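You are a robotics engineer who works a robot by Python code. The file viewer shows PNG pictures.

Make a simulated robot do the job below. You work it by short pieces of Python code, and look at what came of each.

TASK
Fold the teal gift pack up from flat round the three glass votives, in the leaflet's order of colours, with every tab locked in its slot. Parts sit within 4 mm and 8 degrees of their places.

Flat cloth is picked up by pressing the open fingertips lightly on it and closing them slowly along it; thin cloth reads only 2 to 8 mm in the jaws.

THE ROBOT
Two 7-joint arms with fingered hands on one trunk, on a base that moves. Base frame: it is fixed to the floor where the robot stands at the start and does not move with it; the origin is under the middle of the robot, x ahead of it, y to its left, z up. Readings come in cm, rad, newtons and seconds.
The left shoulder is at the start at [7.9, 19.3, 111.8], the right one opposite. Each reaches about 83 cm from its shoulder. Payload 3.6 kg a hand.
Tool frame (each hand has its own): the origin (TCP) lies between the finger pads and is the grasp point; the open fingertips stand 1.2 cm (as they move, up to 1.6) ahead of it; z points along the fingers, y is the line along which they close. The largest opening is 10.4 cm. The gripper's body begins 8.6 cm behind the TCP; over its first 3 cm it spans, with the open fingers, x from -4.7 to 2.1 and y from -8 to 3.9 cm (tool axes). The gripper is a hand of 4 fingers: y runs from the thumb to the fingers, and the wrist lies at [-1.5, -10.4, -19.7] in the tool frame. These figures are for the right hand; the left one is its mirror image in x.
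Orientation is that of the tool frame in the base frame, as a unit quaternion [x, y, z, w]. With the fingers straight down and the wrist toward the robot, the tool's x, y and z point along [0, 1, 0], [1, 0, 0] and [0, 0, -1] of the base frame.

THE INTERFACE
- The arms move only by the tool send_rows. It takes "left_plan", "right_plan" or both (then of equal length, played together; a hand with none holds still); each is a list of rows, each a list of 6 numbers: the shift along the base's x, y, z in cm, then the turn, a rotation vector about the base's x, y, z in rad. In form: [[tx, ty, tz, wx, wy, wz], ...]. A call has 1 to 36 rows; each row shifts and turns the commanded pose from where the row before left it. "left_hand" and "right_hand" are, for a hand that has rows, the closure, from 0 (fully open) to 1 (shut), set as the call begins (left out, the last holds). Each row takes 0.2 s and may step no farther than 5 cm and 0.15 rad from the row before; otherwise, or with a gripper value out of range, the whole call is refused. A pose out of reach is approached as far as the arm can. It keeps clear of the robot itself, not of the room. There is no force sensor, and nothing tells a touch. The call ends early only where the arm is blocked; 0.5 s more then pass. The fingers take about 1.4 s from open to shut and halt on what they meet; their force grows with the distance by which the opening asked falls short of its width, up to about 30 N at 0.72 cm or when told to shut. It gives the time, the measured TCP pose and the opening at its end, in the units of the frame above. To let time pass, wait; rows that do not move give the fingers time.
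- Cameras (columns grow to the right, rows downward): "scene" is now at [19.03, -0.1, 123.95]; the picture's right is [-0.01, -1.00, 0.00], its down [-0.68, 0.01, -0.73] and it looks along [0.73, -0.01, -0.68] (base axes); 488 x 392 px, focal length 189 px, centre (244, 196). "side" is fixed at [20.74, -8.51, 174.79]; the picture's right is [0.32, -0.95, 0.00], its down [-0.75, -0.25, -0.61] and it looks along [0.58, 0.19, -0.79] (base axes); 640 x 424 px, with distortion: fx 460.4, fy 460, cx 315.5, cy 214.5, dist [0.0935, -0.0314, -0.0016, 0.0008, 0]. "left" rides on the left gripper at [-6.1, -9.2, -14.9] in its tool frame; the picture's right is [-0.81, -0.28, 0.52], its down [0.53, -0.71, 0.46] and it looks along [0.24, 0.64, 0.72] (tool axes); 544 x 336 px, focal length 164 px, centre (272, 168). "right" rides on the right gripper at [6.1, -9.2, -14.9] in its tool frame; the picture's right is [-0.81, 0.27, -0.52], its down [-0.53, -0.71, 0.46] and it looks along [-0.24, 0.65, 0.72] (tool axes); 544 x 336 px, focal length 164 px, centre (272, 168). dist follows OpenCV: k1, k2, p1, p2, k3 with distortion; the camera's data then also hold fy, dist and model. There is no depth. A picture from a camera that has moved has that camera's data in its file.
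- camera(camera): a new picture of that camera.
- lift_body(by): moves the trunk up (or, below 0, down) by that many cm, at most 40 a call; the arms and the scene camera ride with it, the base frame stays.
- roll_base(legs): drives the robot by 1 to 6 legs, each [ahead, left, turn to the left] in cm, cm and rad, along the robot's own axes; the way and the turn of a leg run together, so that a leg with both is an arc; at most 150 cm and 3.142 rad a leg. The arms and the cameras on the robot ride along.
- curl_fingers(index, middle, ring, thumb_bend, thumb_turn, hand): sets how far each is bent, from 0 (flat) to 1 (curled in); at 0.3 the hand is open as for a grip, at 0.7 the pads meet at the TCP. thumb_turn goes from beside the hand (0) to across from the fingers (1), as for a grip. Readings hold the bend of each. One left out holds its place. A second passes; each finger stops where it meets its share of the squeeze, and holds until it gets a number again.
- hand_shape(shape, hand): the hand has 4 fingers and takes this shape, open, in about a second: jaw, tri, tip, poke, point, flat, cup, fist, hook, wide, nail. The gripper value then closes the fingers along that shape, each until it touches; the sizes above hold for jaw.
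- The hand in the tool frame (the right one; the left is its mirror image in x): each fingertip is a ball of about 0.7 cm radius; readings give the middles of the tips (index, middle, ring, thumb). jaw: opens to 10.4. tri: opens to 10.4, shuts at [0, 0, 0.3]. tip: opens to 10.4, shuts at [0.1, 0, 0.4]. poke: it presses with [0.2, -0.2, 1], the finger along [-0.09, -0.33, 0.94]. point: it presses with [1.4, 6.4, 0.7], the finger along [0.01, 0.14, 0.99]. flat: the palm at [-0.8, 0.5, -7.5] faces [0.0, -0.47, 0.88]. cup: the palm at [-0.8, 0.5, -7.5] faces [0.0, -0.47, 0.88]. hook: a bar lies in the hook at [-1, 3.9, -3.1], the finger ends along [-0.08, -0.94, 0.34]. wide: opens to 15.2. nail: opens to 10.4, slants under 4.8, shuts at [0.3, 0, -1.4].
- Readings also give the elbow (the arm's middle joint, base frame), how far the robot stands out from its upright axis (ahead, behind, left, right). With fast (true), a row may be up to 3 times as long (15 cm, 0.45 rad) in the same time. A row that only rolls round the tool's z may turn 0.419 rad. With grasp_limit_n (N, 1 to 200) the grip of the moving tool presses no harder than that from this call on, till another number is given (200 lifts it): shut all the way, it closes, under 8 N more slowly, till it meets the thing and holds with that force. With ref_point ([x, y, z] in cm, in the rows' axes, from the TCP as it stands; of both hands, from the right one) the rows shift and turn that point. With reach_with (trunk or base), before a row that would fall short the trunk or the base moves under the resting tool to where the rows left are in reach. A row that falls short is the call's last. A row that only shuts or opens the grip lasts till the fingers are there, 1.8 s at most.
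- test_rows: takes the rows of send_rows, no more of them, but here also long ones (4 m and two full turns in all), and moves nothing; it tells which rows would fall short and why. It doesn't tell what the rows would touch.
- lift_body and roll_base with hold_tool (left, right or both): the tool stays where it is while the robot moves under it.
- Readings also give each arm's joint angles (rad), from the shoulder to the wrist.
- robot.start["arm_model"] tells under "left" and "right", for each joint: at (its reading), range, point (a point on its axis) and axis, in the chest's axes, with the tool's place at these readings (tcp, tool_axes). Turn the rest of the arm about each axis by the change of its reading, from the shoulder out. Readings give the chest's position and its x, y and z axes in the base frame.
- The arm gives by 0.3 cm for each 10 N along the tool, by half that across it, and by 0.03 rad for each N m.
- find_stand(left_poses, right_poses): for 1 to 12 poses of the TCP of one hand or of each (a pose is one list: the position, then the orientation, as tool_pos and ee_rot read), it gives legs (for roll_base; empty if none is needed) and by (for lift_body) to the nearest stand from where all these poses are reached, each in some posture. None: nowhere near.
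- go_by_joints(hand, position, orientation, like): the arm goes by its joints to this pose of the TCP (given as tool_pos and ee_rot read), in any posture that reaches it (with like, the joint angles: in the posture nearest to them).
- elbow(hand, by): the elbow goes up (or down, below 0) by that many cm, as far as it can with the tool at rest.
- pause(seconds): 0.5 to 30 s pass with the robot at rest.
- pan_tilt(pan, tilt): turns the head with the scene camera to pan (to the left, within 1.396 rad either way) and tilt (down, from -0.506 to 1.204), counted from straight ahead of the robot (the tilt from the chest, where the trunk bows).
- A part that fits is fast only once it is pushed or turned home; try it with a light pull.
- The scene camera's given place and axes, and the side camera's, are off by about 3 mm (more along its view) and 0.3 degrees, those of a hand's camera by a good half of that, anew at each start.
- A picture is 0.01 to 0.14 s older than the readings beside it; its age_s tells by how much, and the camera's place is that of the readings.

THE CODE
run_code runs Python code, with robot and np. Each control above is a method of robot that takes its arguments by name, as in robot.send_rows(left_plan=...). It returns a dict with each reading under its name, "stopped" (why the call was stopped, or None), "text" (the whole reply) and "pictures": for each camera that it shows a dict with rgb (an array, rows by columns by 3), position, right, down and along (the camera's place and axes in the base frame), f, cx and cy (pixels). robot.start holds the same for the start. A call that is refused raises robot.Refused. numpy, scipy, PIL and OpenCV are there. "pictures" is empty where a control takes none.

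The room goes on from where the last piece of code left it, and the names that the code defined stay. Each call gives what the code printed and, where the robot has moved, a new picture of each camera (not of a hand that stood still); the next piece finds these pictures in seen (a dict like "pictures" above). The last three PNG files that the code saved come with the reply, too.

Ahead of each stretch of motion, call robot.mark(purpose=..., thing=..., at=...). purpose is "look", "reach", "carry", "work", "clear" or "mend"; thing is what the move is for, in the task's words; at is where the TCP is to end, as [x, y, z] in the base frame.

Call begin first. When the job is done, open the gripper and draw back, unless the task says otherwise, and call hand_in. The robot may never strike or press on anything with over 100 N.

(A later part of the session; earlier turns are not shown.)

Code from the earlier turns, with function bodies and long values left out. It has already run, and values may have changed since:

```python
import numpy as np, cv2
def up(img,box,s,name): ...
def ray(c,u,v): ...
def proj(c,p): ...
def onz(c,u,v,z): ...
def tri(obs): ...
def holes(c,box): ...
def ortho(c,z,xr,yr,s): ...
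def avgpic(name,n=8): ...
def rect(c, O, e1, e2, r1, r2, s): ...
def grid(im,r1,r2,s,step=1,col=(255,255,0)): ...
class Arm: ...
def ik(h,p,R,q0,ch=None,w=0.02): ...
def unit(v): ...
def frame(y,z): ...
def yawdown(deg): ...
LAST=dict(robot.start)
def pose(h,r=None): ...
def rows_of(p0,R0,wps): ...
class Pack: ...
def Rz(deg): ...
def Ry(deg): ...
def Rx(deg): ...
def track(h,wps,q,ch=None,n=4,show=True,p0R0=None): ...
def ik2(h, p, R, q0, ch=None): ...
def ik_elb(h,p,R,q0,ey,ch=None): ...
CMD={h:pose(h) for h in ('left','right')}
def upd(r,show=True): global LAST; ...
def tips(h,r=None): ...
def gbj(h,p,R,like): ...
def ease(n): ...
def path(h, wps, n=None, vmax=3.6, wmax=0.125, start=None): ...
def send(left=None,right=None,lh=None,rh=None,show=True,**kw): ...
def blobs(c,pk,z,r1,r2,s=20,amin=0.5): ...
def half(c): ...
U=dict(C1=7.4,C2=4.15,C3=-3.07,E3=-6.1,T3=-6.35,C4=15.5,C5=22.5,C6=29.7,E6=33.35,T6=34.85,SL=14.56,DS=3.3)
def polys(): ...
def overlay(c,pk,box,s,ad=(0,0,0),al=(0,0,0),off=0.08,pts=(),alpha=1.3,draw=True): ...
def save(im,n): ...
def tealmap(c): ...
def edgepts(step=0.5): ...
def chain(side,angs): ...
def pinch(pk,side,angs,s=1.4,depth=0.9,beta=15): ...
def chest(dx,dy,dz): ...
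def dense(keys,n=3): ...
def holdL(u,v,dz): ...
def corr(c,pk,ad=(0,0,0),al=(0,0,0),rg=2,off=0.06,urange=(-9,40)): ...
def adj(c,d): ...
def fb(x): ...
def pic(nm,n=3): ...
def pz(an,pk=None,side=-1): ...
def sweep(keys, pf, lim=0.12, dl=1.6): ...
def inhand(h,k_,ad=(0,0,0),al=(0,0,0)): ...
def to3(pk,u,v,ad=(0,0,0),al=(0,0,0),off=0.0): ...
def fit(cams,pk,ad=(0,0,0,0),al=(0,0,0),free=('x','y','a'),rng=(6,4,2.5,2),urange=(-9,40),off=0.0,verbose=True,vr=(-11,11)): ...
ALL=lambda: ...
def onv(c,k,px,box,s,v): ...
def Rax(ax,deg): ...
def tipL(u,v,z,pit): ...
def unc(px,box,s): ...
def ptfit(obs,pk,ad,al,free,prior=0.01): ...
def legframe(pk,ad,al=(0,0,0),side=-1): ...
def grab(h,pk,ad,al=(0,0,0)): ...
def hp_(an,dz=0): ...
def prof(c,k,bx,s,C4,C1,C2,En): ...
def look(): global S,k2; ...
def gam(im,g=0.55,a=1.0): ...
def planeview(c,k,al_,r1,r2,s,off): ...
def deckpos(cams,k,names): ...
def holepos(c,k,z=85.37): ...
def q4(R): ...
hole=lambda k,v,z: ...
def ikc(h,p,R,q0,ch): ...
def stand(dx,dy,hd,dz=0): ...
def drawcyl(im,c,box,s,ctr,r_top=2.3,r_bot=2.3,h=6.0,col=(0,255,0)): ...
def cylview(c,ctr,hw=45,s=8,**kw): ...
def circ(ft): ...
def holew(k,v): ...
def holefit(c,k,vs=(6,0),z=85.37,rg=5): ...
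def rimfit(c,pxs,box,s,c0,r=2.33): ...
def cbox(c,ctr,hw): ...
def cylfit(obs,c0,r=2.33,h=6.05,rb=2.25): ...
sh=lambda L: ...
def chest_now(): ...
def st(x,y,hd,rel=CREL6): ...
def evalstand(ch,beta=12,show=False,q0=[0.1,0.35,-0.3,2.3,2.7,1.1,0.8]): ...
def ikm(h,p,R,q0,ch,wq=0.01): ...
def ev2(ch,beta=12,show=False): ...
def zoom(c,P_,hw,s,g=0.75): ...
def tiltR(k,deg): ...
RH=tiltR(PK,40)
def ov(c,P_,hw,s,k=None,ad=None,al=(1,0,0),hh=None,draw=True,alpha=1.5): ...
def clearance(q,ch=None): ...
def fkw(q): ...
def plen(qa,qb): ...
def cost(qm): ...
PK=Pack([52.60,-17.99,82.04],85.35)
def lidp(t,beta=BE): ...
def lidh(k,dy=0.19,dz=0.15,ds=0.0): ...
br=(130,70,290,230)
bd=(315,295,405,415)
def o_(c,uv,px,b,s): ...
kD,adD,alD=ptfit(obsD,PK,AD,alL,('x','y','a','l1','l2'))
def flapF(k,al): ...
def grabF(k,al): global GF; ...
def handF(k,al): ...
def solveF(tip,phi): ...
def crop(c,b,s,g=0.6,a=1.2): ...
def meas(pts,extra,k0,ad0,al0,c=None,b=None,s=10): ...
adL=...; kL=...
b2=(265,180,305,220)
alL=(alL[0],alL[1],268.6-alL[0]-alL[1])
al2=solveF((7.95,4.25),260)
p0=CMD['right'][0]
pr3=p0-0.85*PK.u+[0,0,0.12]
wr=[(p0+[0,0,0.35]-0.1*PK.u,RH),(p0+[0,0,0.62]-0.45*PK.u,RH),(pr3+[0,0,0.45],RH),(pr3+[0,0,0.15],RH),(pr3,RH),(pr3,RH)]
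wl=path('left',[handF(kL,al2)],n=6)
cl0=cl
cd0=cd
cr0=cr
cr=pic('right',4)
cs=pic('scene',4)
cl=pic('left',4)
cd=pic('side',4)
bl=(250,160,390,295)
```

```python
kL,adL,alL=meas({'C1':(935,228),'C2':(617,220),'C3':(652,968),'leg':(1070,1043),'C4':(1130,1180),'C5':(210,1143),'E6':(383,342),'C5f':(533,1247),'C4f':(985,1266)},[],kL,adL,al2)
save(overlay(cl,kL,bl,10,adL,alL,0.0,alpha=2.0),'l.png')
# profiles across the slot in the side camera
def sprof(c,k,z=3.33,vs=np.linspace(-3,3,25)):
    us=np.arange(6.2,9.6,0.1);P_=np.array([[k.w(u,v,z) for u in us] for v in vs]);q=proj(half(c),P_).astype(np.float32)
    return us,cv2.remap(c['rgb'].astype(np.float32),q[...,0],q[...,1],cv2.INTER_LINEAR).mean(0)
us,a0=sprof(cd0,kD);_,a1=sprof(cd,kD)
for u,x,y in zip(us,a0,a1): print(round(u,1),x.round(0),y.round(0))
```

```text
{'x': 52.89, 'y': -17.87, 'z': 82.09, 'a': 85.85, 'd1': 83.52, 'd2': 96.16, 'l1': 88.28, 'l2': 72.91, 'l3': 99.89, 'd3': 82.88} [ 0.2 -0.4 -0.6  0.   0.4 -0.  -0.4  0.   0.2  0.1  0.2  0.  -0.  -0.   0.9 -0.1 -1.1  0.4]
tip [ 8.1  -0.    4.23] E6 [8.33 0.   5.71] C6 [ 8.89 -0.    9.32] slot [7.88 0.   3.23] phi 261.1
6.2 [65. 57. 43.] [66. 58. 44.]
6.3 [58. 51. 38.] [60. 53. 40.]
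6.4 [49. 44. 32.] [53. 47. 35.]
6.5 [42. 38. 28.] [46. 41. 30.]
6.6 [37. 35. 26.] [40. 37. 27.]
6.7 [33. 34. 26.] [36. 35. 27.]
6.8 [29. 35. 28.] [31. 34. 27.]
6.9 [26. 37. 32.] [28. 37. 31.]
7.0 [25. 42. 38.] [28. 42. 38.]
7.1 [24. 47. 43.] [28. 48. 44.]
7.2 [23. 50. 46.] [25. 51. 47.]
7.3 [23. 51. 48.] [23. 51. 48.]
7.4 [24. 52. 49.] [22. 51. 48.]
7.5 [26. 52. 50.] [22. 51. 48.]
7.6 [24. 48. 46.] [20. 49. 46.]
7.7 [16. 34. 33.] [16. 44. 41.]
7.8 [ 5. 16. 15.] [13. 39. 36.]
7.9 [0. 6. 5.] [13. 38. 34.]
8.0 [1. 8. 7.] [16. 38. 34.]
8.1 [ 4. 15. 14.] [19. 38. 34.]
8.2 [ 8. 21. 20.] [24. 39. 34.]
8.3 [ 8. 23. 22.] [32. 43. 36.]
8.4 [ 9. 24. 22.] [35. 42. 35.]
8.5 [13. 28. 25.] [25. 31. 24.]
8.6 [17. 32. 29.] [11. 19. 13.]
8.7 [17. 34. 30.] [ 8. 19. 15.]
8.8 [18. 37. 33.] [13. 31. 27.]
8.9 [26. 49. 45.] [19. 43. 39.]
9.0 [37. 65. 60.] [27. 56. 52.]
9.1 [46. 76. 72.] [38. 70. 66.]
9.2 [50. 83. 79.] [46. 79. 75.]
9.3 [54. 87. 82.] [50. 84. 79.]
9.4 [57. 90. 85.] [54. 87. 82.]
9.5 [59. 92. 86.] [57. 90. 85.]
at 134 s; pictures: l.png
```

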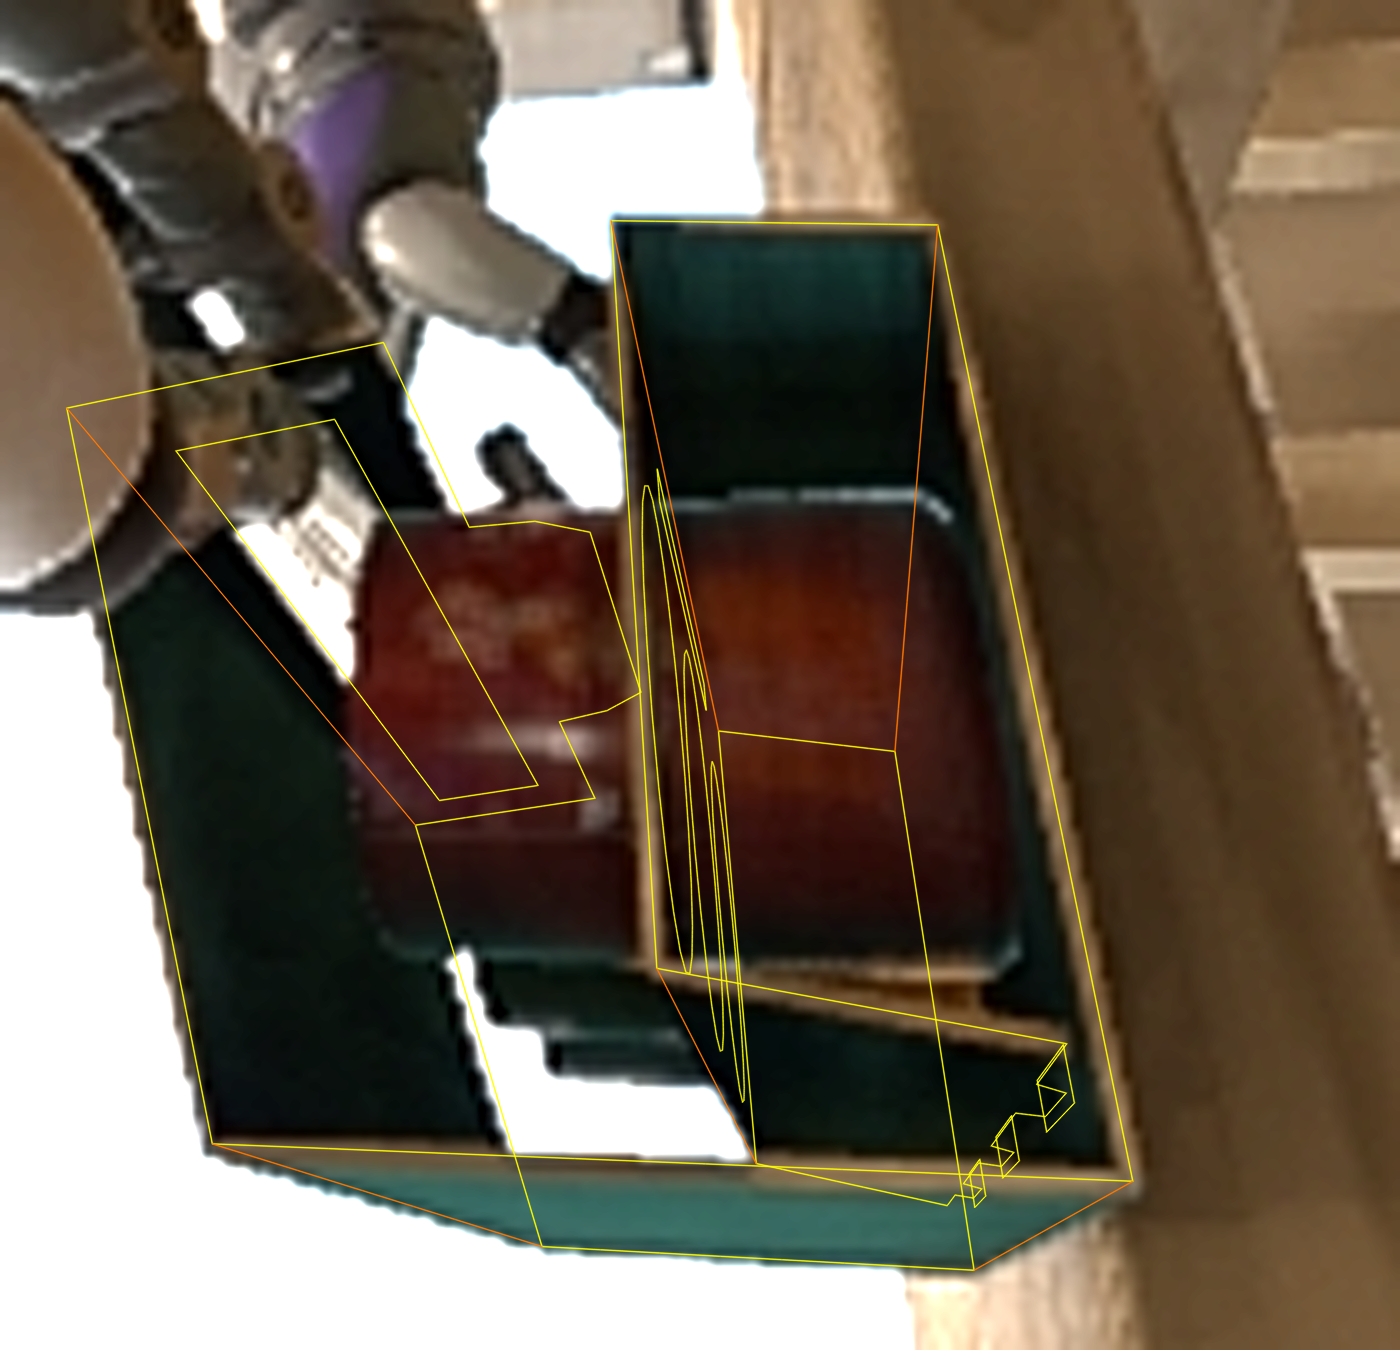

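```python
alN=solveF((7.80,4.23),260.5);grabF(kL,alN)
wl=[handF(kL,solveF(t,ph)) for t,ph in [((7.83,3.95),260.5),((7.87,3.55),260.5),((7.87,3.15),260.7),((7.84,2.85),261),((7.83,2.75),261)]]
cl0=cl;cs0=cs;cd0=cd;cr0=cr
send(left=wl)
print([PK.loc(t).round(2) for t in tips('right')]);print(LAST['left_fingertips'])
cr=pic('right',4);cs=pic('scene',4);cl=pic('left',4);cd=pic('side',4)
bl=(245,150,395,295)
save(crop(cl,bl,9),'l.png');save(np.hstack([crop(cd,bd,8,0.6,1.1),crop(cr,br,6)]),'s.png')
us,a1=sprof(cd,kD);print([(round(u,1),int(x[1])) for u,x in zip(us,a1)][10:28])
```

```text
left [44.17 -8.8  87.98] err [-0.05 -0.05  0.02] [ 0.002 -0.004  0.   ] w 0.01 q [1.011, 0.623, -1.511, 2.091, 2.04, 0.801, -2.585]
right [ 59.83 -12.97  85.4 ] err [0.13 0.02 0.02] [0.002 0.    0.   ] w 1.42 q [1.539, 0.188, -0.344, 0.211, 1.728, -1.623, -1.899]
[array([ 6.88, -5.9 ,  3.86]), array([ 6.82, -7.69,  3.86]), array([ 1.51, -9.3 ,  7.18]), array([ 4.68, -6.68,  2.27])]
[[-0.88, 0.43, 0.36], [1.01, 0.67, 0.42], [2.57, -0.41, -6.68], [0.13, -0.47, 0.26]]
[(np.float64(7.2), 51), (np.float64(7.3), 52), (np.float64(7.4), 53), (np.float64(7.5), 54), (np.float64(7.6), 53), (np.float64(7.7), 46), (np.float64(7.8), 35), (np.float64(7.9), 28), (np.float64(8.0), 28), (np.float64(8.1), 31), (np.float64(8.2), 35), (np.float64(8.3), 41), (np.float64(8.4), 40), (np.float64(8.5), 27), (np.float64(8.6), 15), (np.float64(8.7), 17), (np.float64(8.8), 30), (np.float64(8.9), 43)]
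at 135 s; pictures: scene, left, side, l.png, s.png
```

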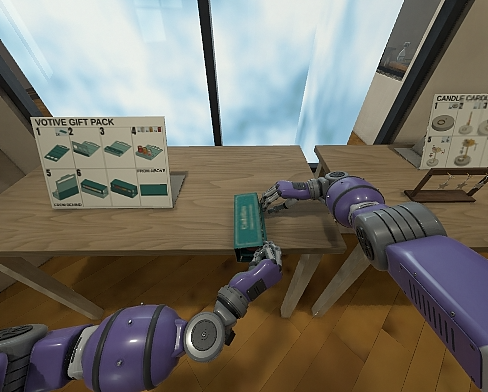

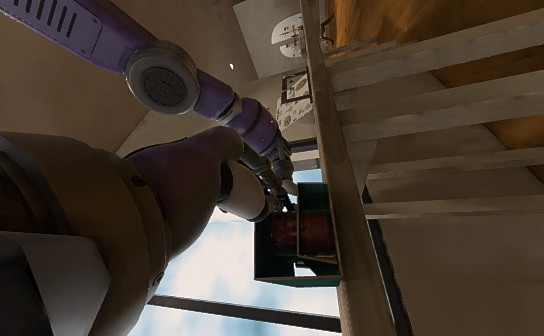

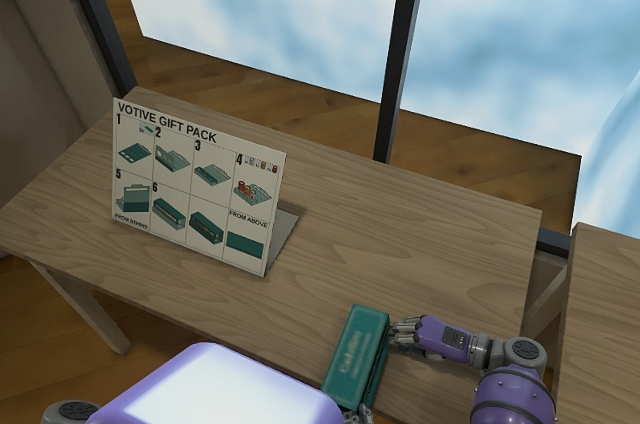

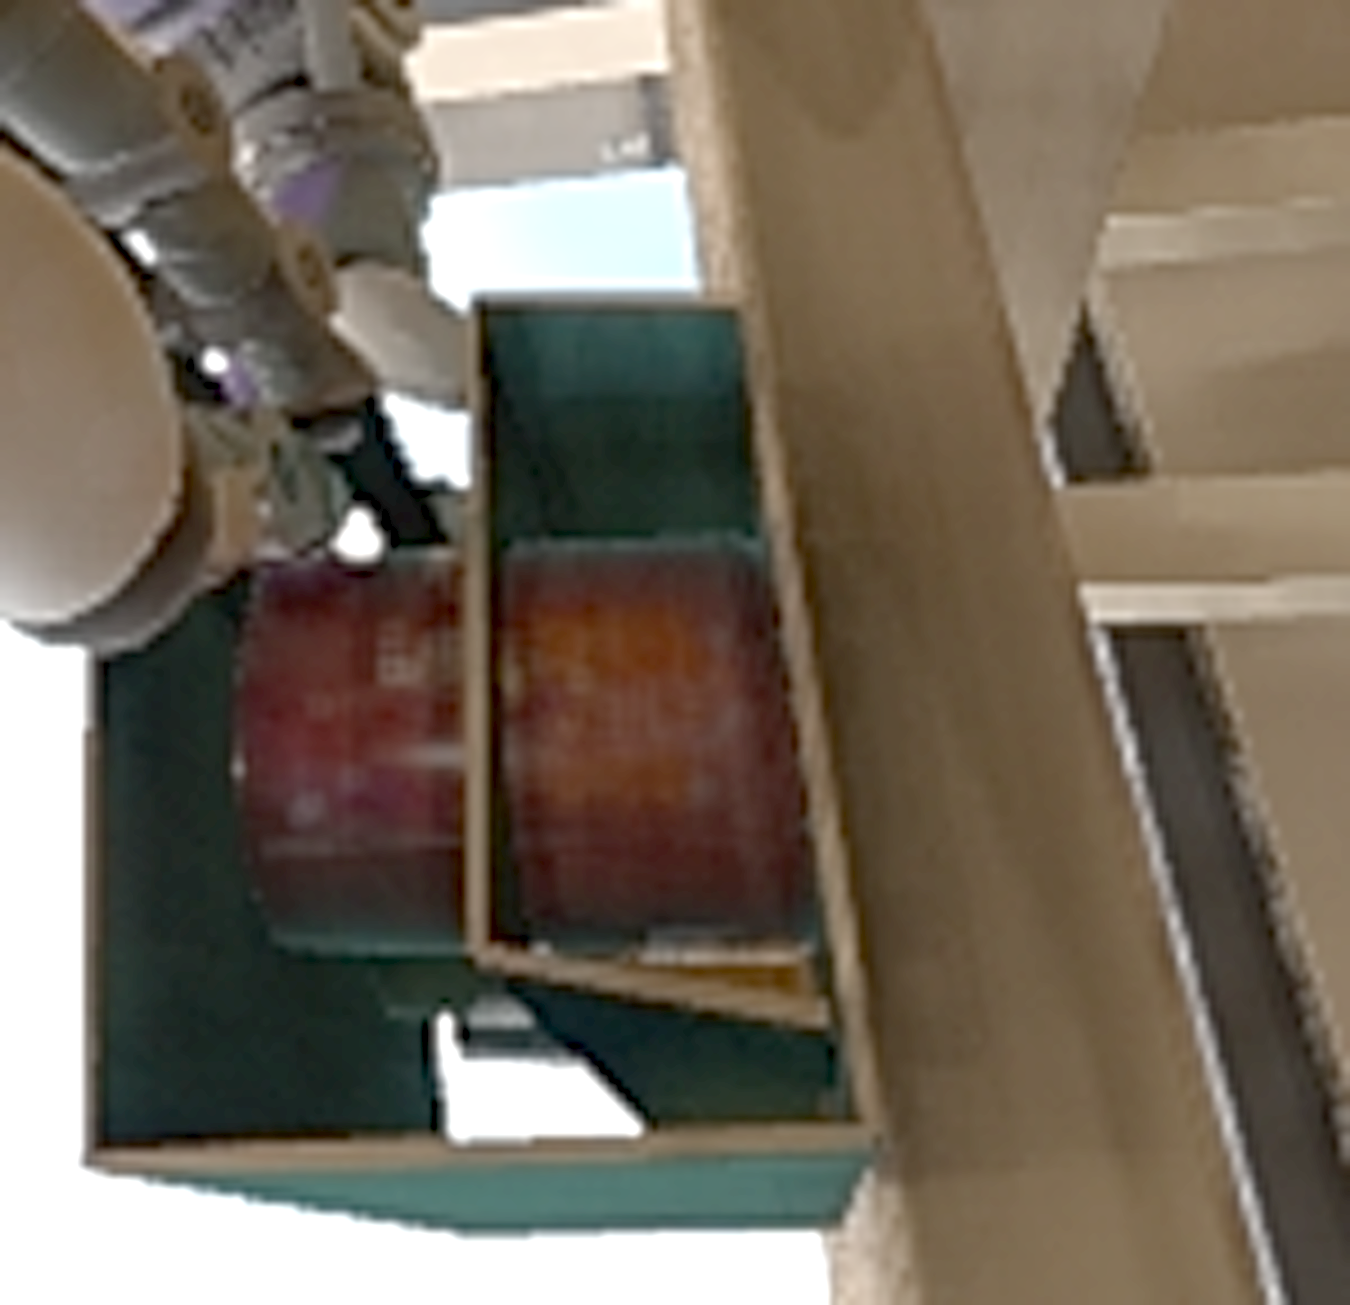

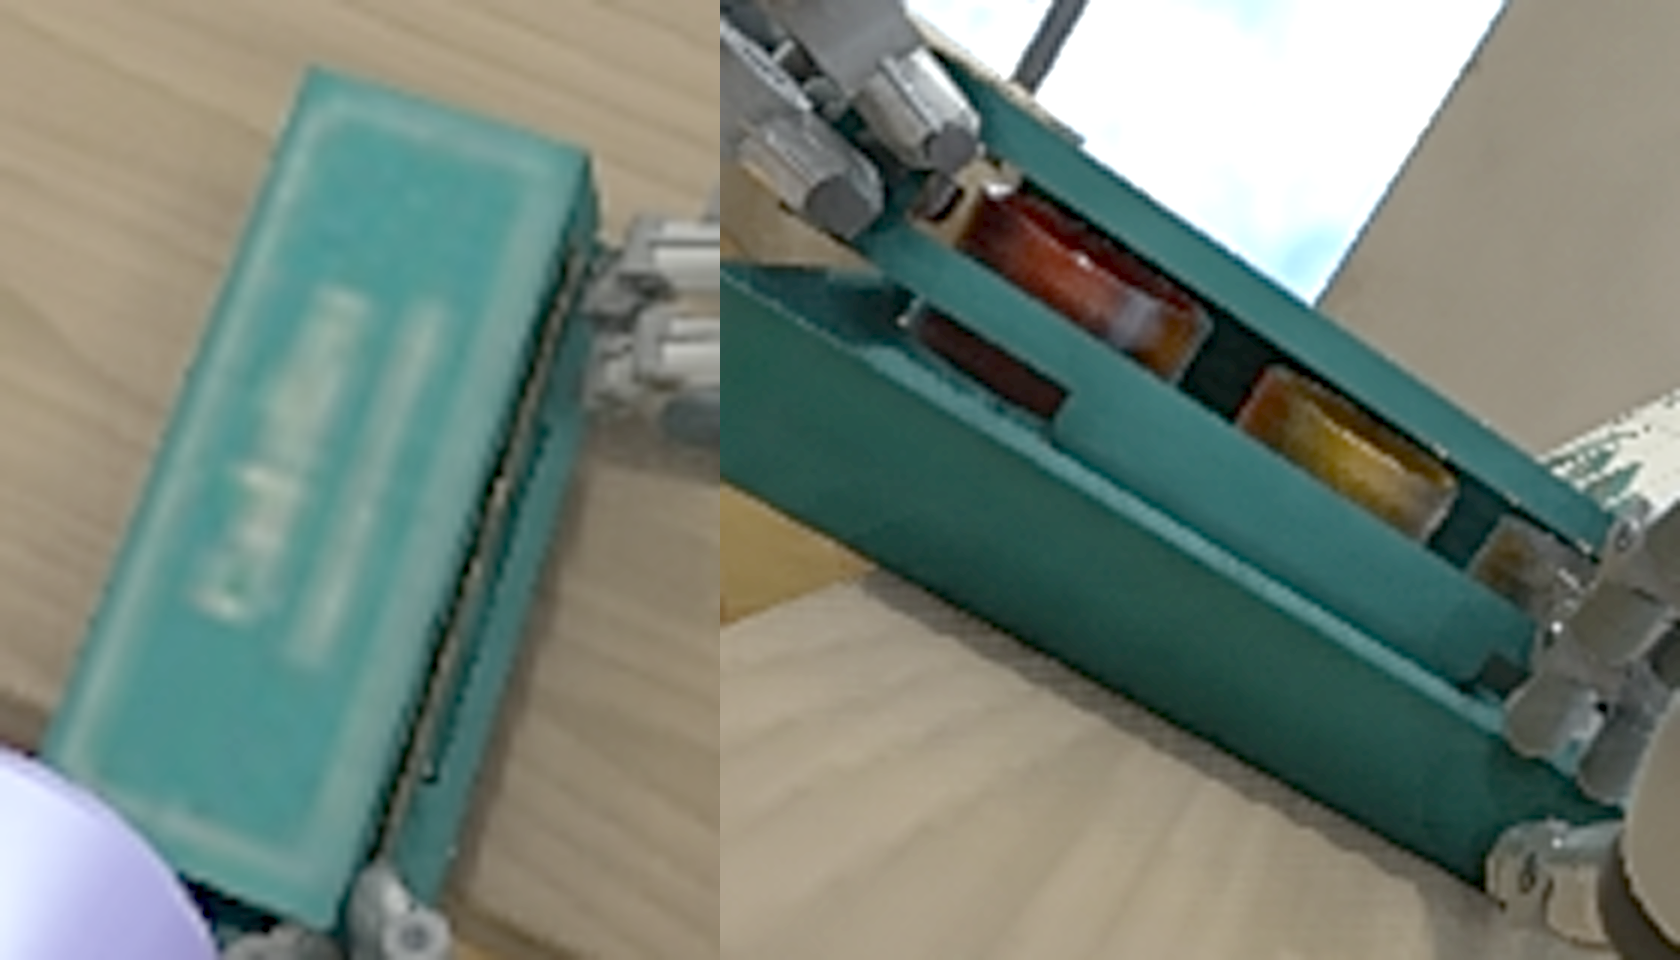

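```python
wl=[handF(kL,solveF(t,ph)) for t,ph in [((7.80,2.5),261.5),((7.76,2.15),262),((7.73,1.85),262.6),((7.72,1.68),263),((7.72,1.65),263)]]
print(np.round(solveF((7.72,1.8),263),1))
wr=path('right',[(CMD['right'][0]+[0,0,-0.15],RH)],n=2)
cl0=cl;cs0=cs;cd0=cd;cr0=cr
send(left=wl,right=wr)
print([PK.loc(t).round(2) for t in tips('right')]);print(LAST['left_fingertips'],[PK.loc(t).round(2) for t in tips('left')])
cr=pic('right',4);cs=pic('scene',4);cl=pic('left',4);cd=pic('side',4)
bl=(235,165,355,295)
save(crop(cl,bl,10,0.5,1.3),'l.png');save(np.hstack([crop(cd,bd,8,0.6,1.1),crop(cr,br,6)]),'s.png')
```

```text
[89.6 91.1 82.3]
left [44.18 -9.15 86.9 ] err [-0.03 -0.18  0.02] [-0.001  0.001 -0.002] w 0.01 q [1.012, 0.611, -1.522, 2.066, 2.056, 0.798, -2.608]
right [ 59.8  -12.99  85.43] err [ 0.1 -0.   0.2] [ 0.002 -0.001 -0.002] w 1.43 q [1.539, 0.188, -0.342, 0.209, 1.728, -1.621, -1.902]
[array([ 6.86, -5.88,  3.89]), array([ 6.96, -7.74,  4.  ]), array([ 1.48, -9.26,  7.22]), array([ 4.66, -6.65,  2.3 ])]
[[-0.88, 0.43, 0.36], [0.91, 0.81, 0.42], [2.57, -0.41, -6.68], [0.13, -0.47, 0.26]] [array([7.41, 8.99, 4.11]), array([7.62, 8.47, 5.85]), array([ 9.91, 14.89,  8.71]), array([8.59, 8.82, 4.76])]
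at 136 s; pictures: scene, left, side, l.png, s.png
```

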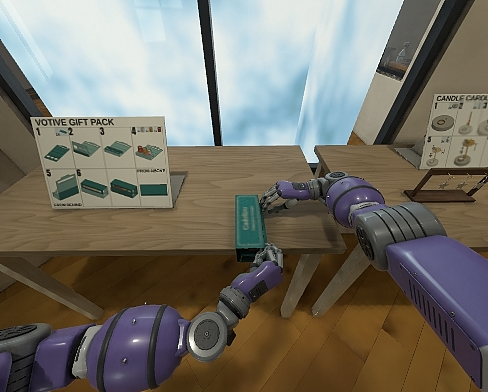

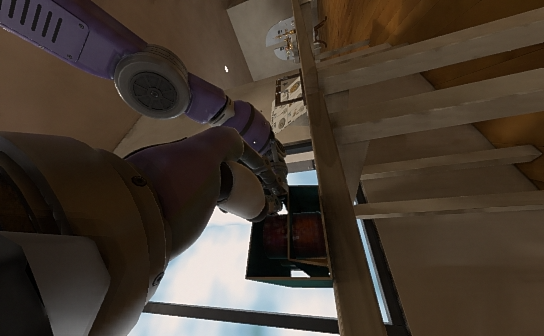

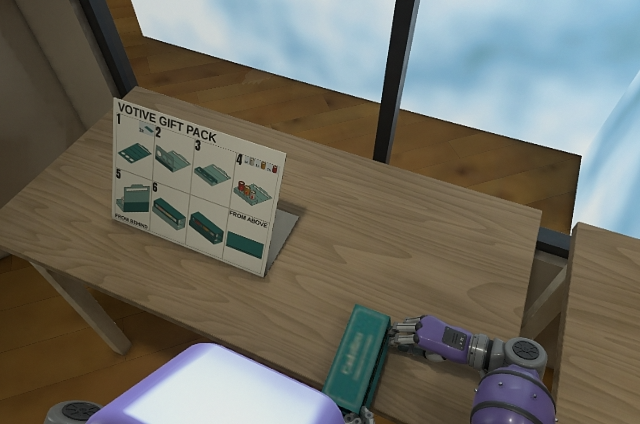

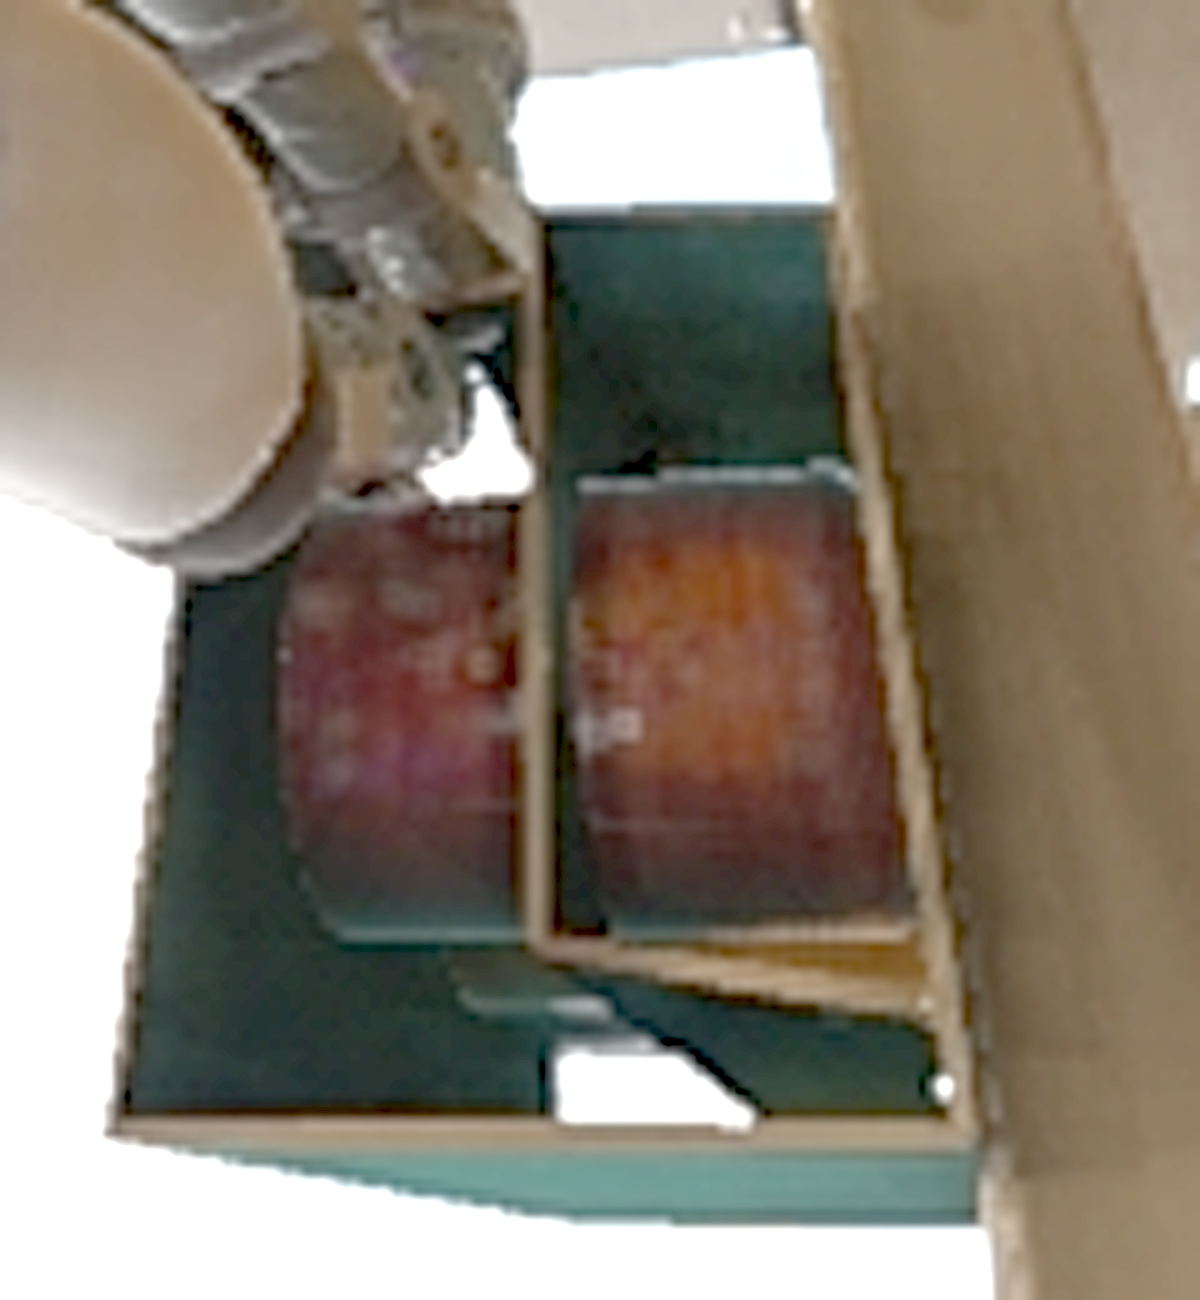

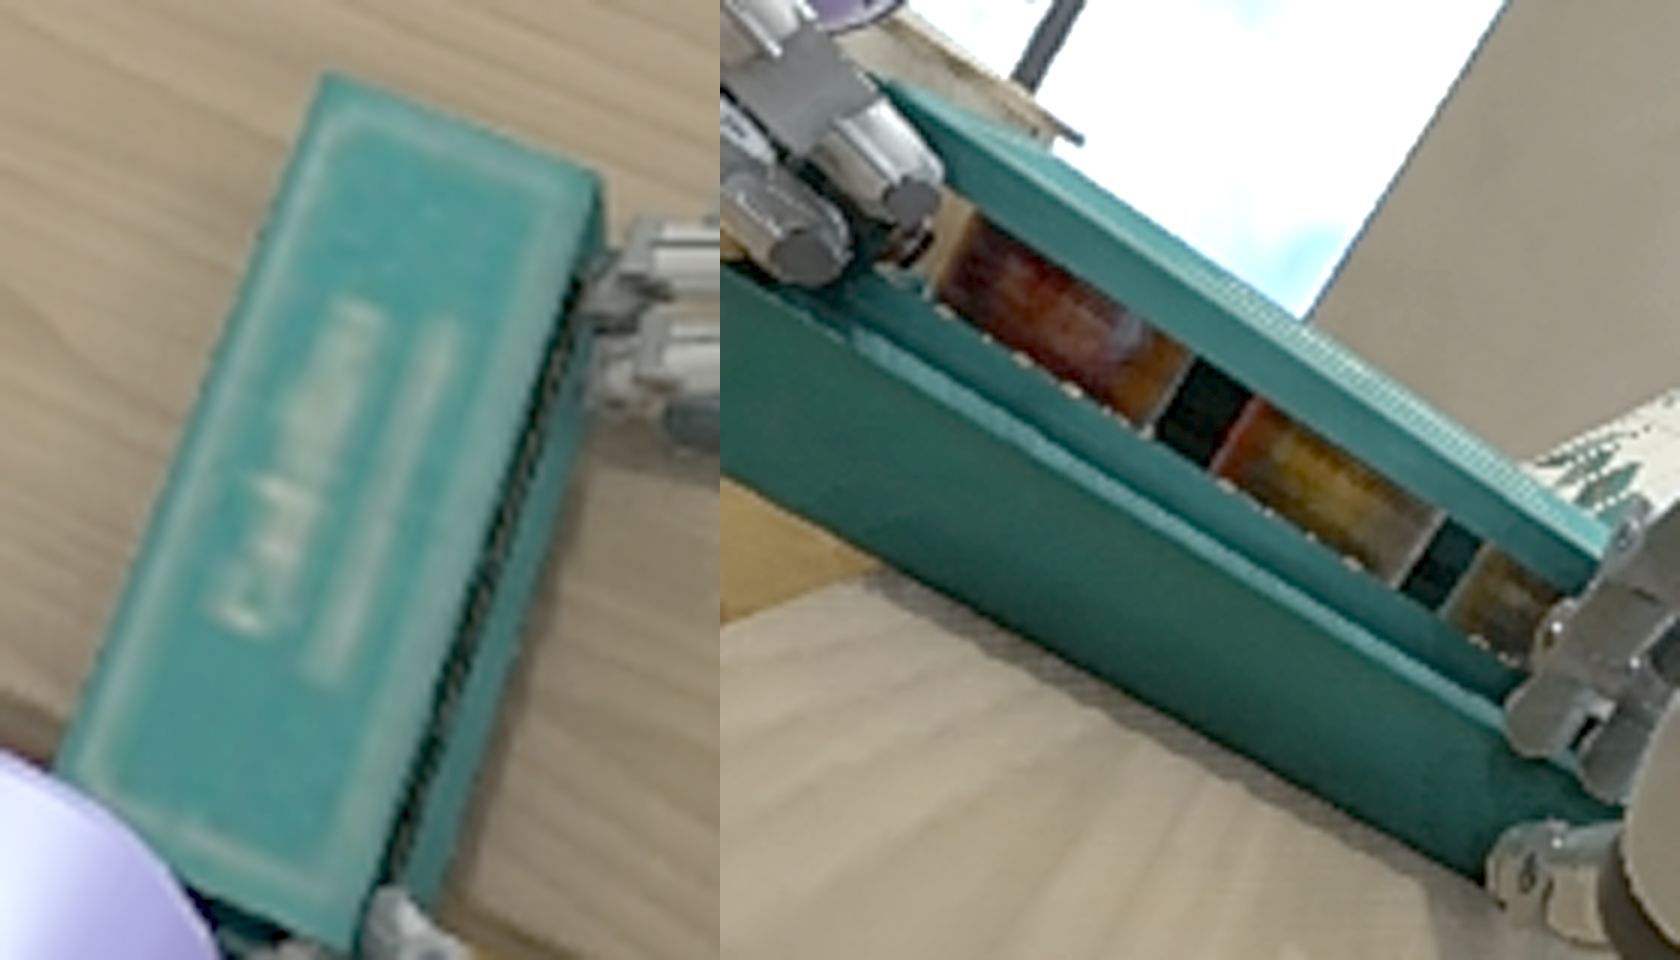

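```python
kL,adL,alL=meas({'C1':(838,215),'C2':(535,217),'C3':(538,945),'leg':(935,1005),'C4':(965,1132),'C5':(118,1125),'E6':(522,292),'C5f':(550,1213),'C4f':(978,1218)},[o_(cl,(25.0,9.8),(163,800),bl,10)][:0],kL,adL,(89.6,91,82))
for px in [(178,620),(150,860),(120,1100)]: print('lid edge',onv(cl,kL,px,bl,10,9.8).round(2))
for px in [(536,300),(537,600),(538,900)]: print('deck edge',onv(cl,kL,px,bl,10,9.8).round(2))
save(overlay(cl,kL,bl,10,adL,alL,0.0,alpha=2.5),'l.png')
b3=(140,100,215,160)
save(crop(cr,b3,16,0.5,1.3),'r.png')
```

```text
{'x': 52.91, 'y': -17.88, 'z': 82.06, 'a': 85.65, 'd1': 83.81, 'd2': 96.66, 'l1': 88.82, 'l2': 91.36, 'l3': 82.84, 'd3': 82.16} [-0.5 -0.5 -0.3 -0.2  1.2  0.2 -1.1  0.  -0.   0.2 -0.1  0.   0.  -0.   1.4 -0.1  0.1  0.3]
tip [7.82 0.   1.86] E6 [8.   0.   3.35] C6 [ 8.44 -0.    6.98] slot [ 7.9  -0.    3.22] phi 263.0
lid edge [11.35  6.96]
lid edge [13.57  6.97]
lid edge [15.46  7.  ]
deck edge [8.11 3.2 ]
deck edge [11.32  3.24]
deck edge [13.91  3.27]
at 136 s; pictures: l.png, r.png
```

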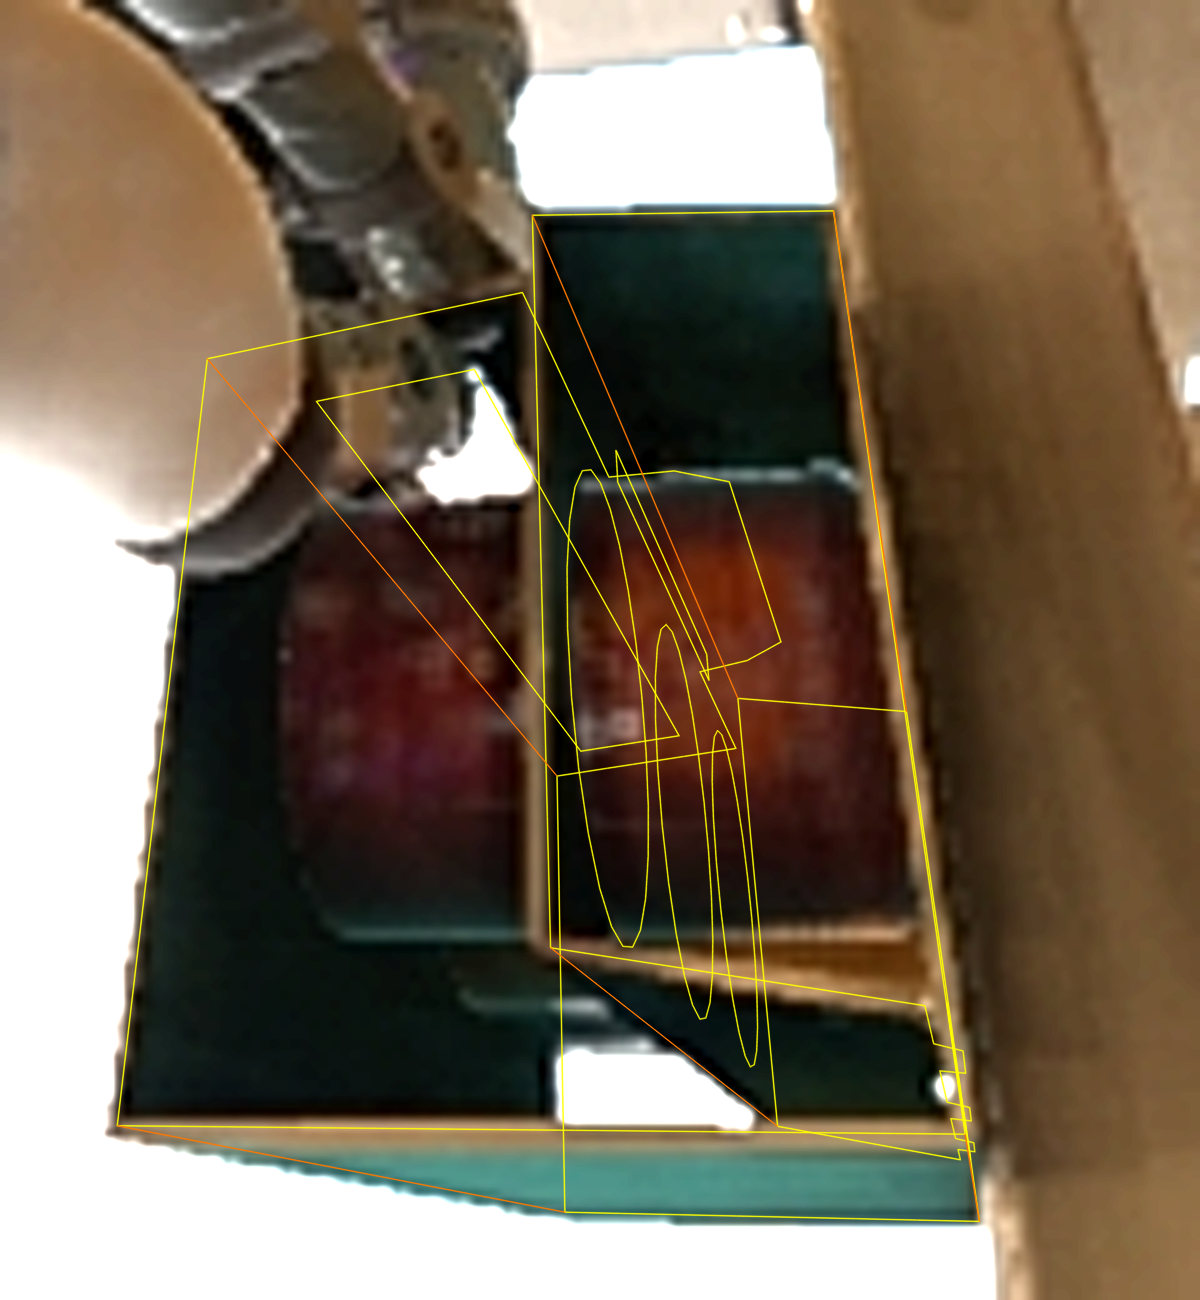

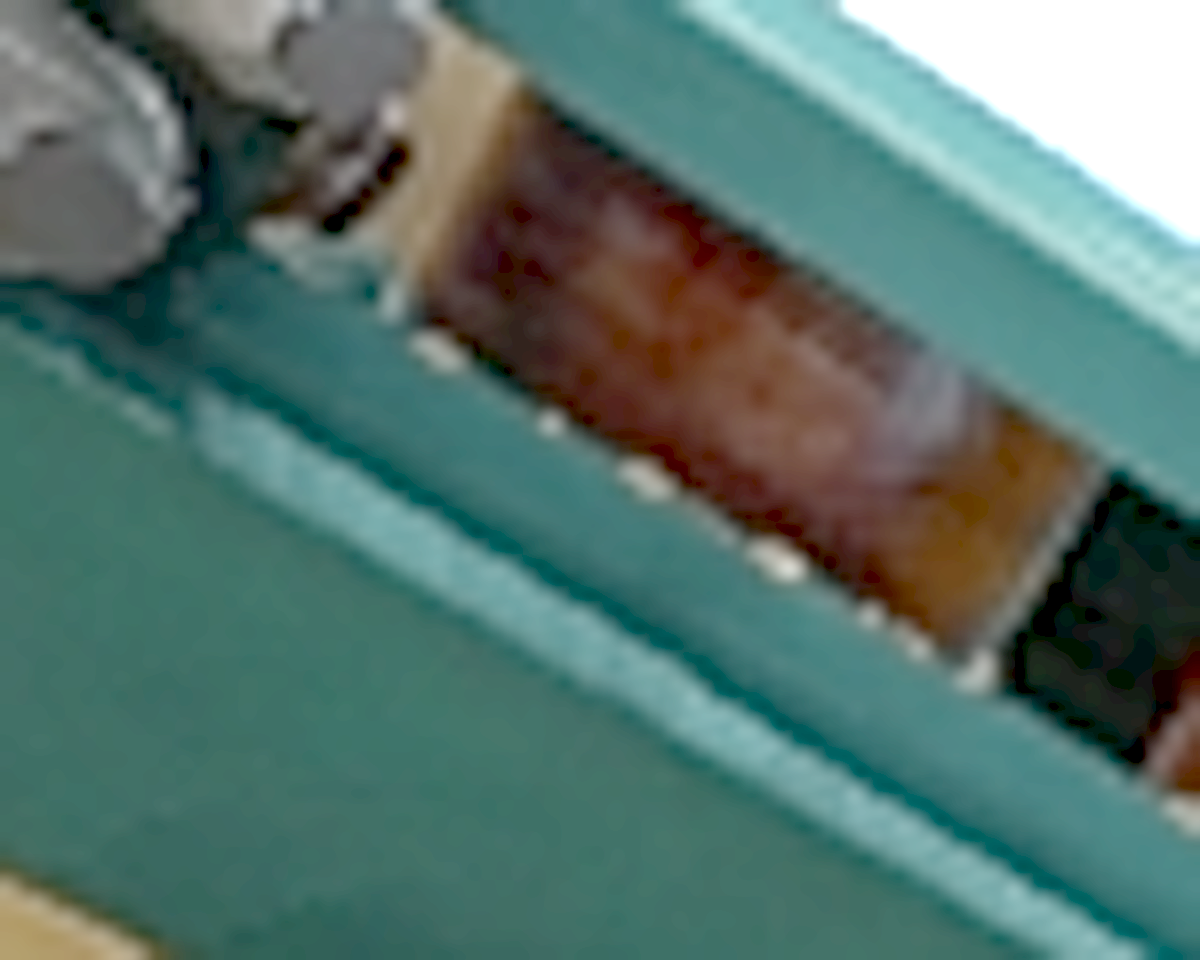

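```python
def redaxis(c,k,pa,pb,b,s,r=2.33):
    rays=[ray(half(c),*unc(px,b,s)) for px in (pa,pb)];A=[];B=[]
    for (o,d),sg in zip(rays,(1,-1)):
        o2=k.loc(o)[:2];d2=unit([d@k.u,d@k.v]);n=np.array([-d2[1],d2[0]]);n=n*np.sign(n[0])
        A.append(n);B.append(n@o2+sg*r)
    A=np.array(A);B=np.array(B);x=np.linalg.solve(A,B);u6=((B-A[:,1]*6.0)/A[:,0]).mean()
    return x.round(2),round(u6,2)
print('red axis',redaxis(cl,kL,(700,470),(700,938),bl,10),redaxis(cl,kL,(480,497),(450,940),bl,10))
p,R=CMD['left']
send(left=[(p+[0,0,-0.12],R),(p+[0,0,-0.25],R),(p+[0,0,-0.25],R)])
cr0=cr;cl0=cl
cr=pic('right',4);cl=pic('left',4)
print(LAST['left_fingertips'])
save(np.hstack([crop(cr0,b3,12,0.5,1.3),crop(cr,b3,12,0.5,1.3)]),'r.png')
save(np.hstack([crop(cl0,bl,7,0.5,1.3),crop(cl,bl,7,0.5,1.3)]),'l.png')
print(np.round([[x@PK.u,x@PK.v,x[2]] for x in CMD['left'][1].T],2))
```

```text
red axis (array([11.39,  6.67]), np.float64(11.2)) (array([11.35,  6.22]), np.float64(11.29))
left [44.18 -9.14 86.85] err [-0.03 -0.17  0.22] [-0.004 -0.002 -0.001] w 0.01 q [1.009, 0.609, -1.52, 2.061, 2.042, 0.796, -2.599]
right [ 59.79 -12.96  85.45] err [0.09 0.03 0.22] [ 0.002 -0.001 -0.002] w 1.4 q [1.539, 0.188, -0.342, 0.209, 1.728, -1.621, -1.902]
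[[-0.88, 0.43, 0.36], [0.91, 0.81, 0.42], [2.57, -0.41, -6.68], [0.19, -0.36, 0.15]]
[[ 0.32 -0.26  0.91]
 [-0.94  0.    0.33]
 [-0.08 -0.97 -0.24]]
at 137 s; pictures: scene, side, r.png, l.png
```

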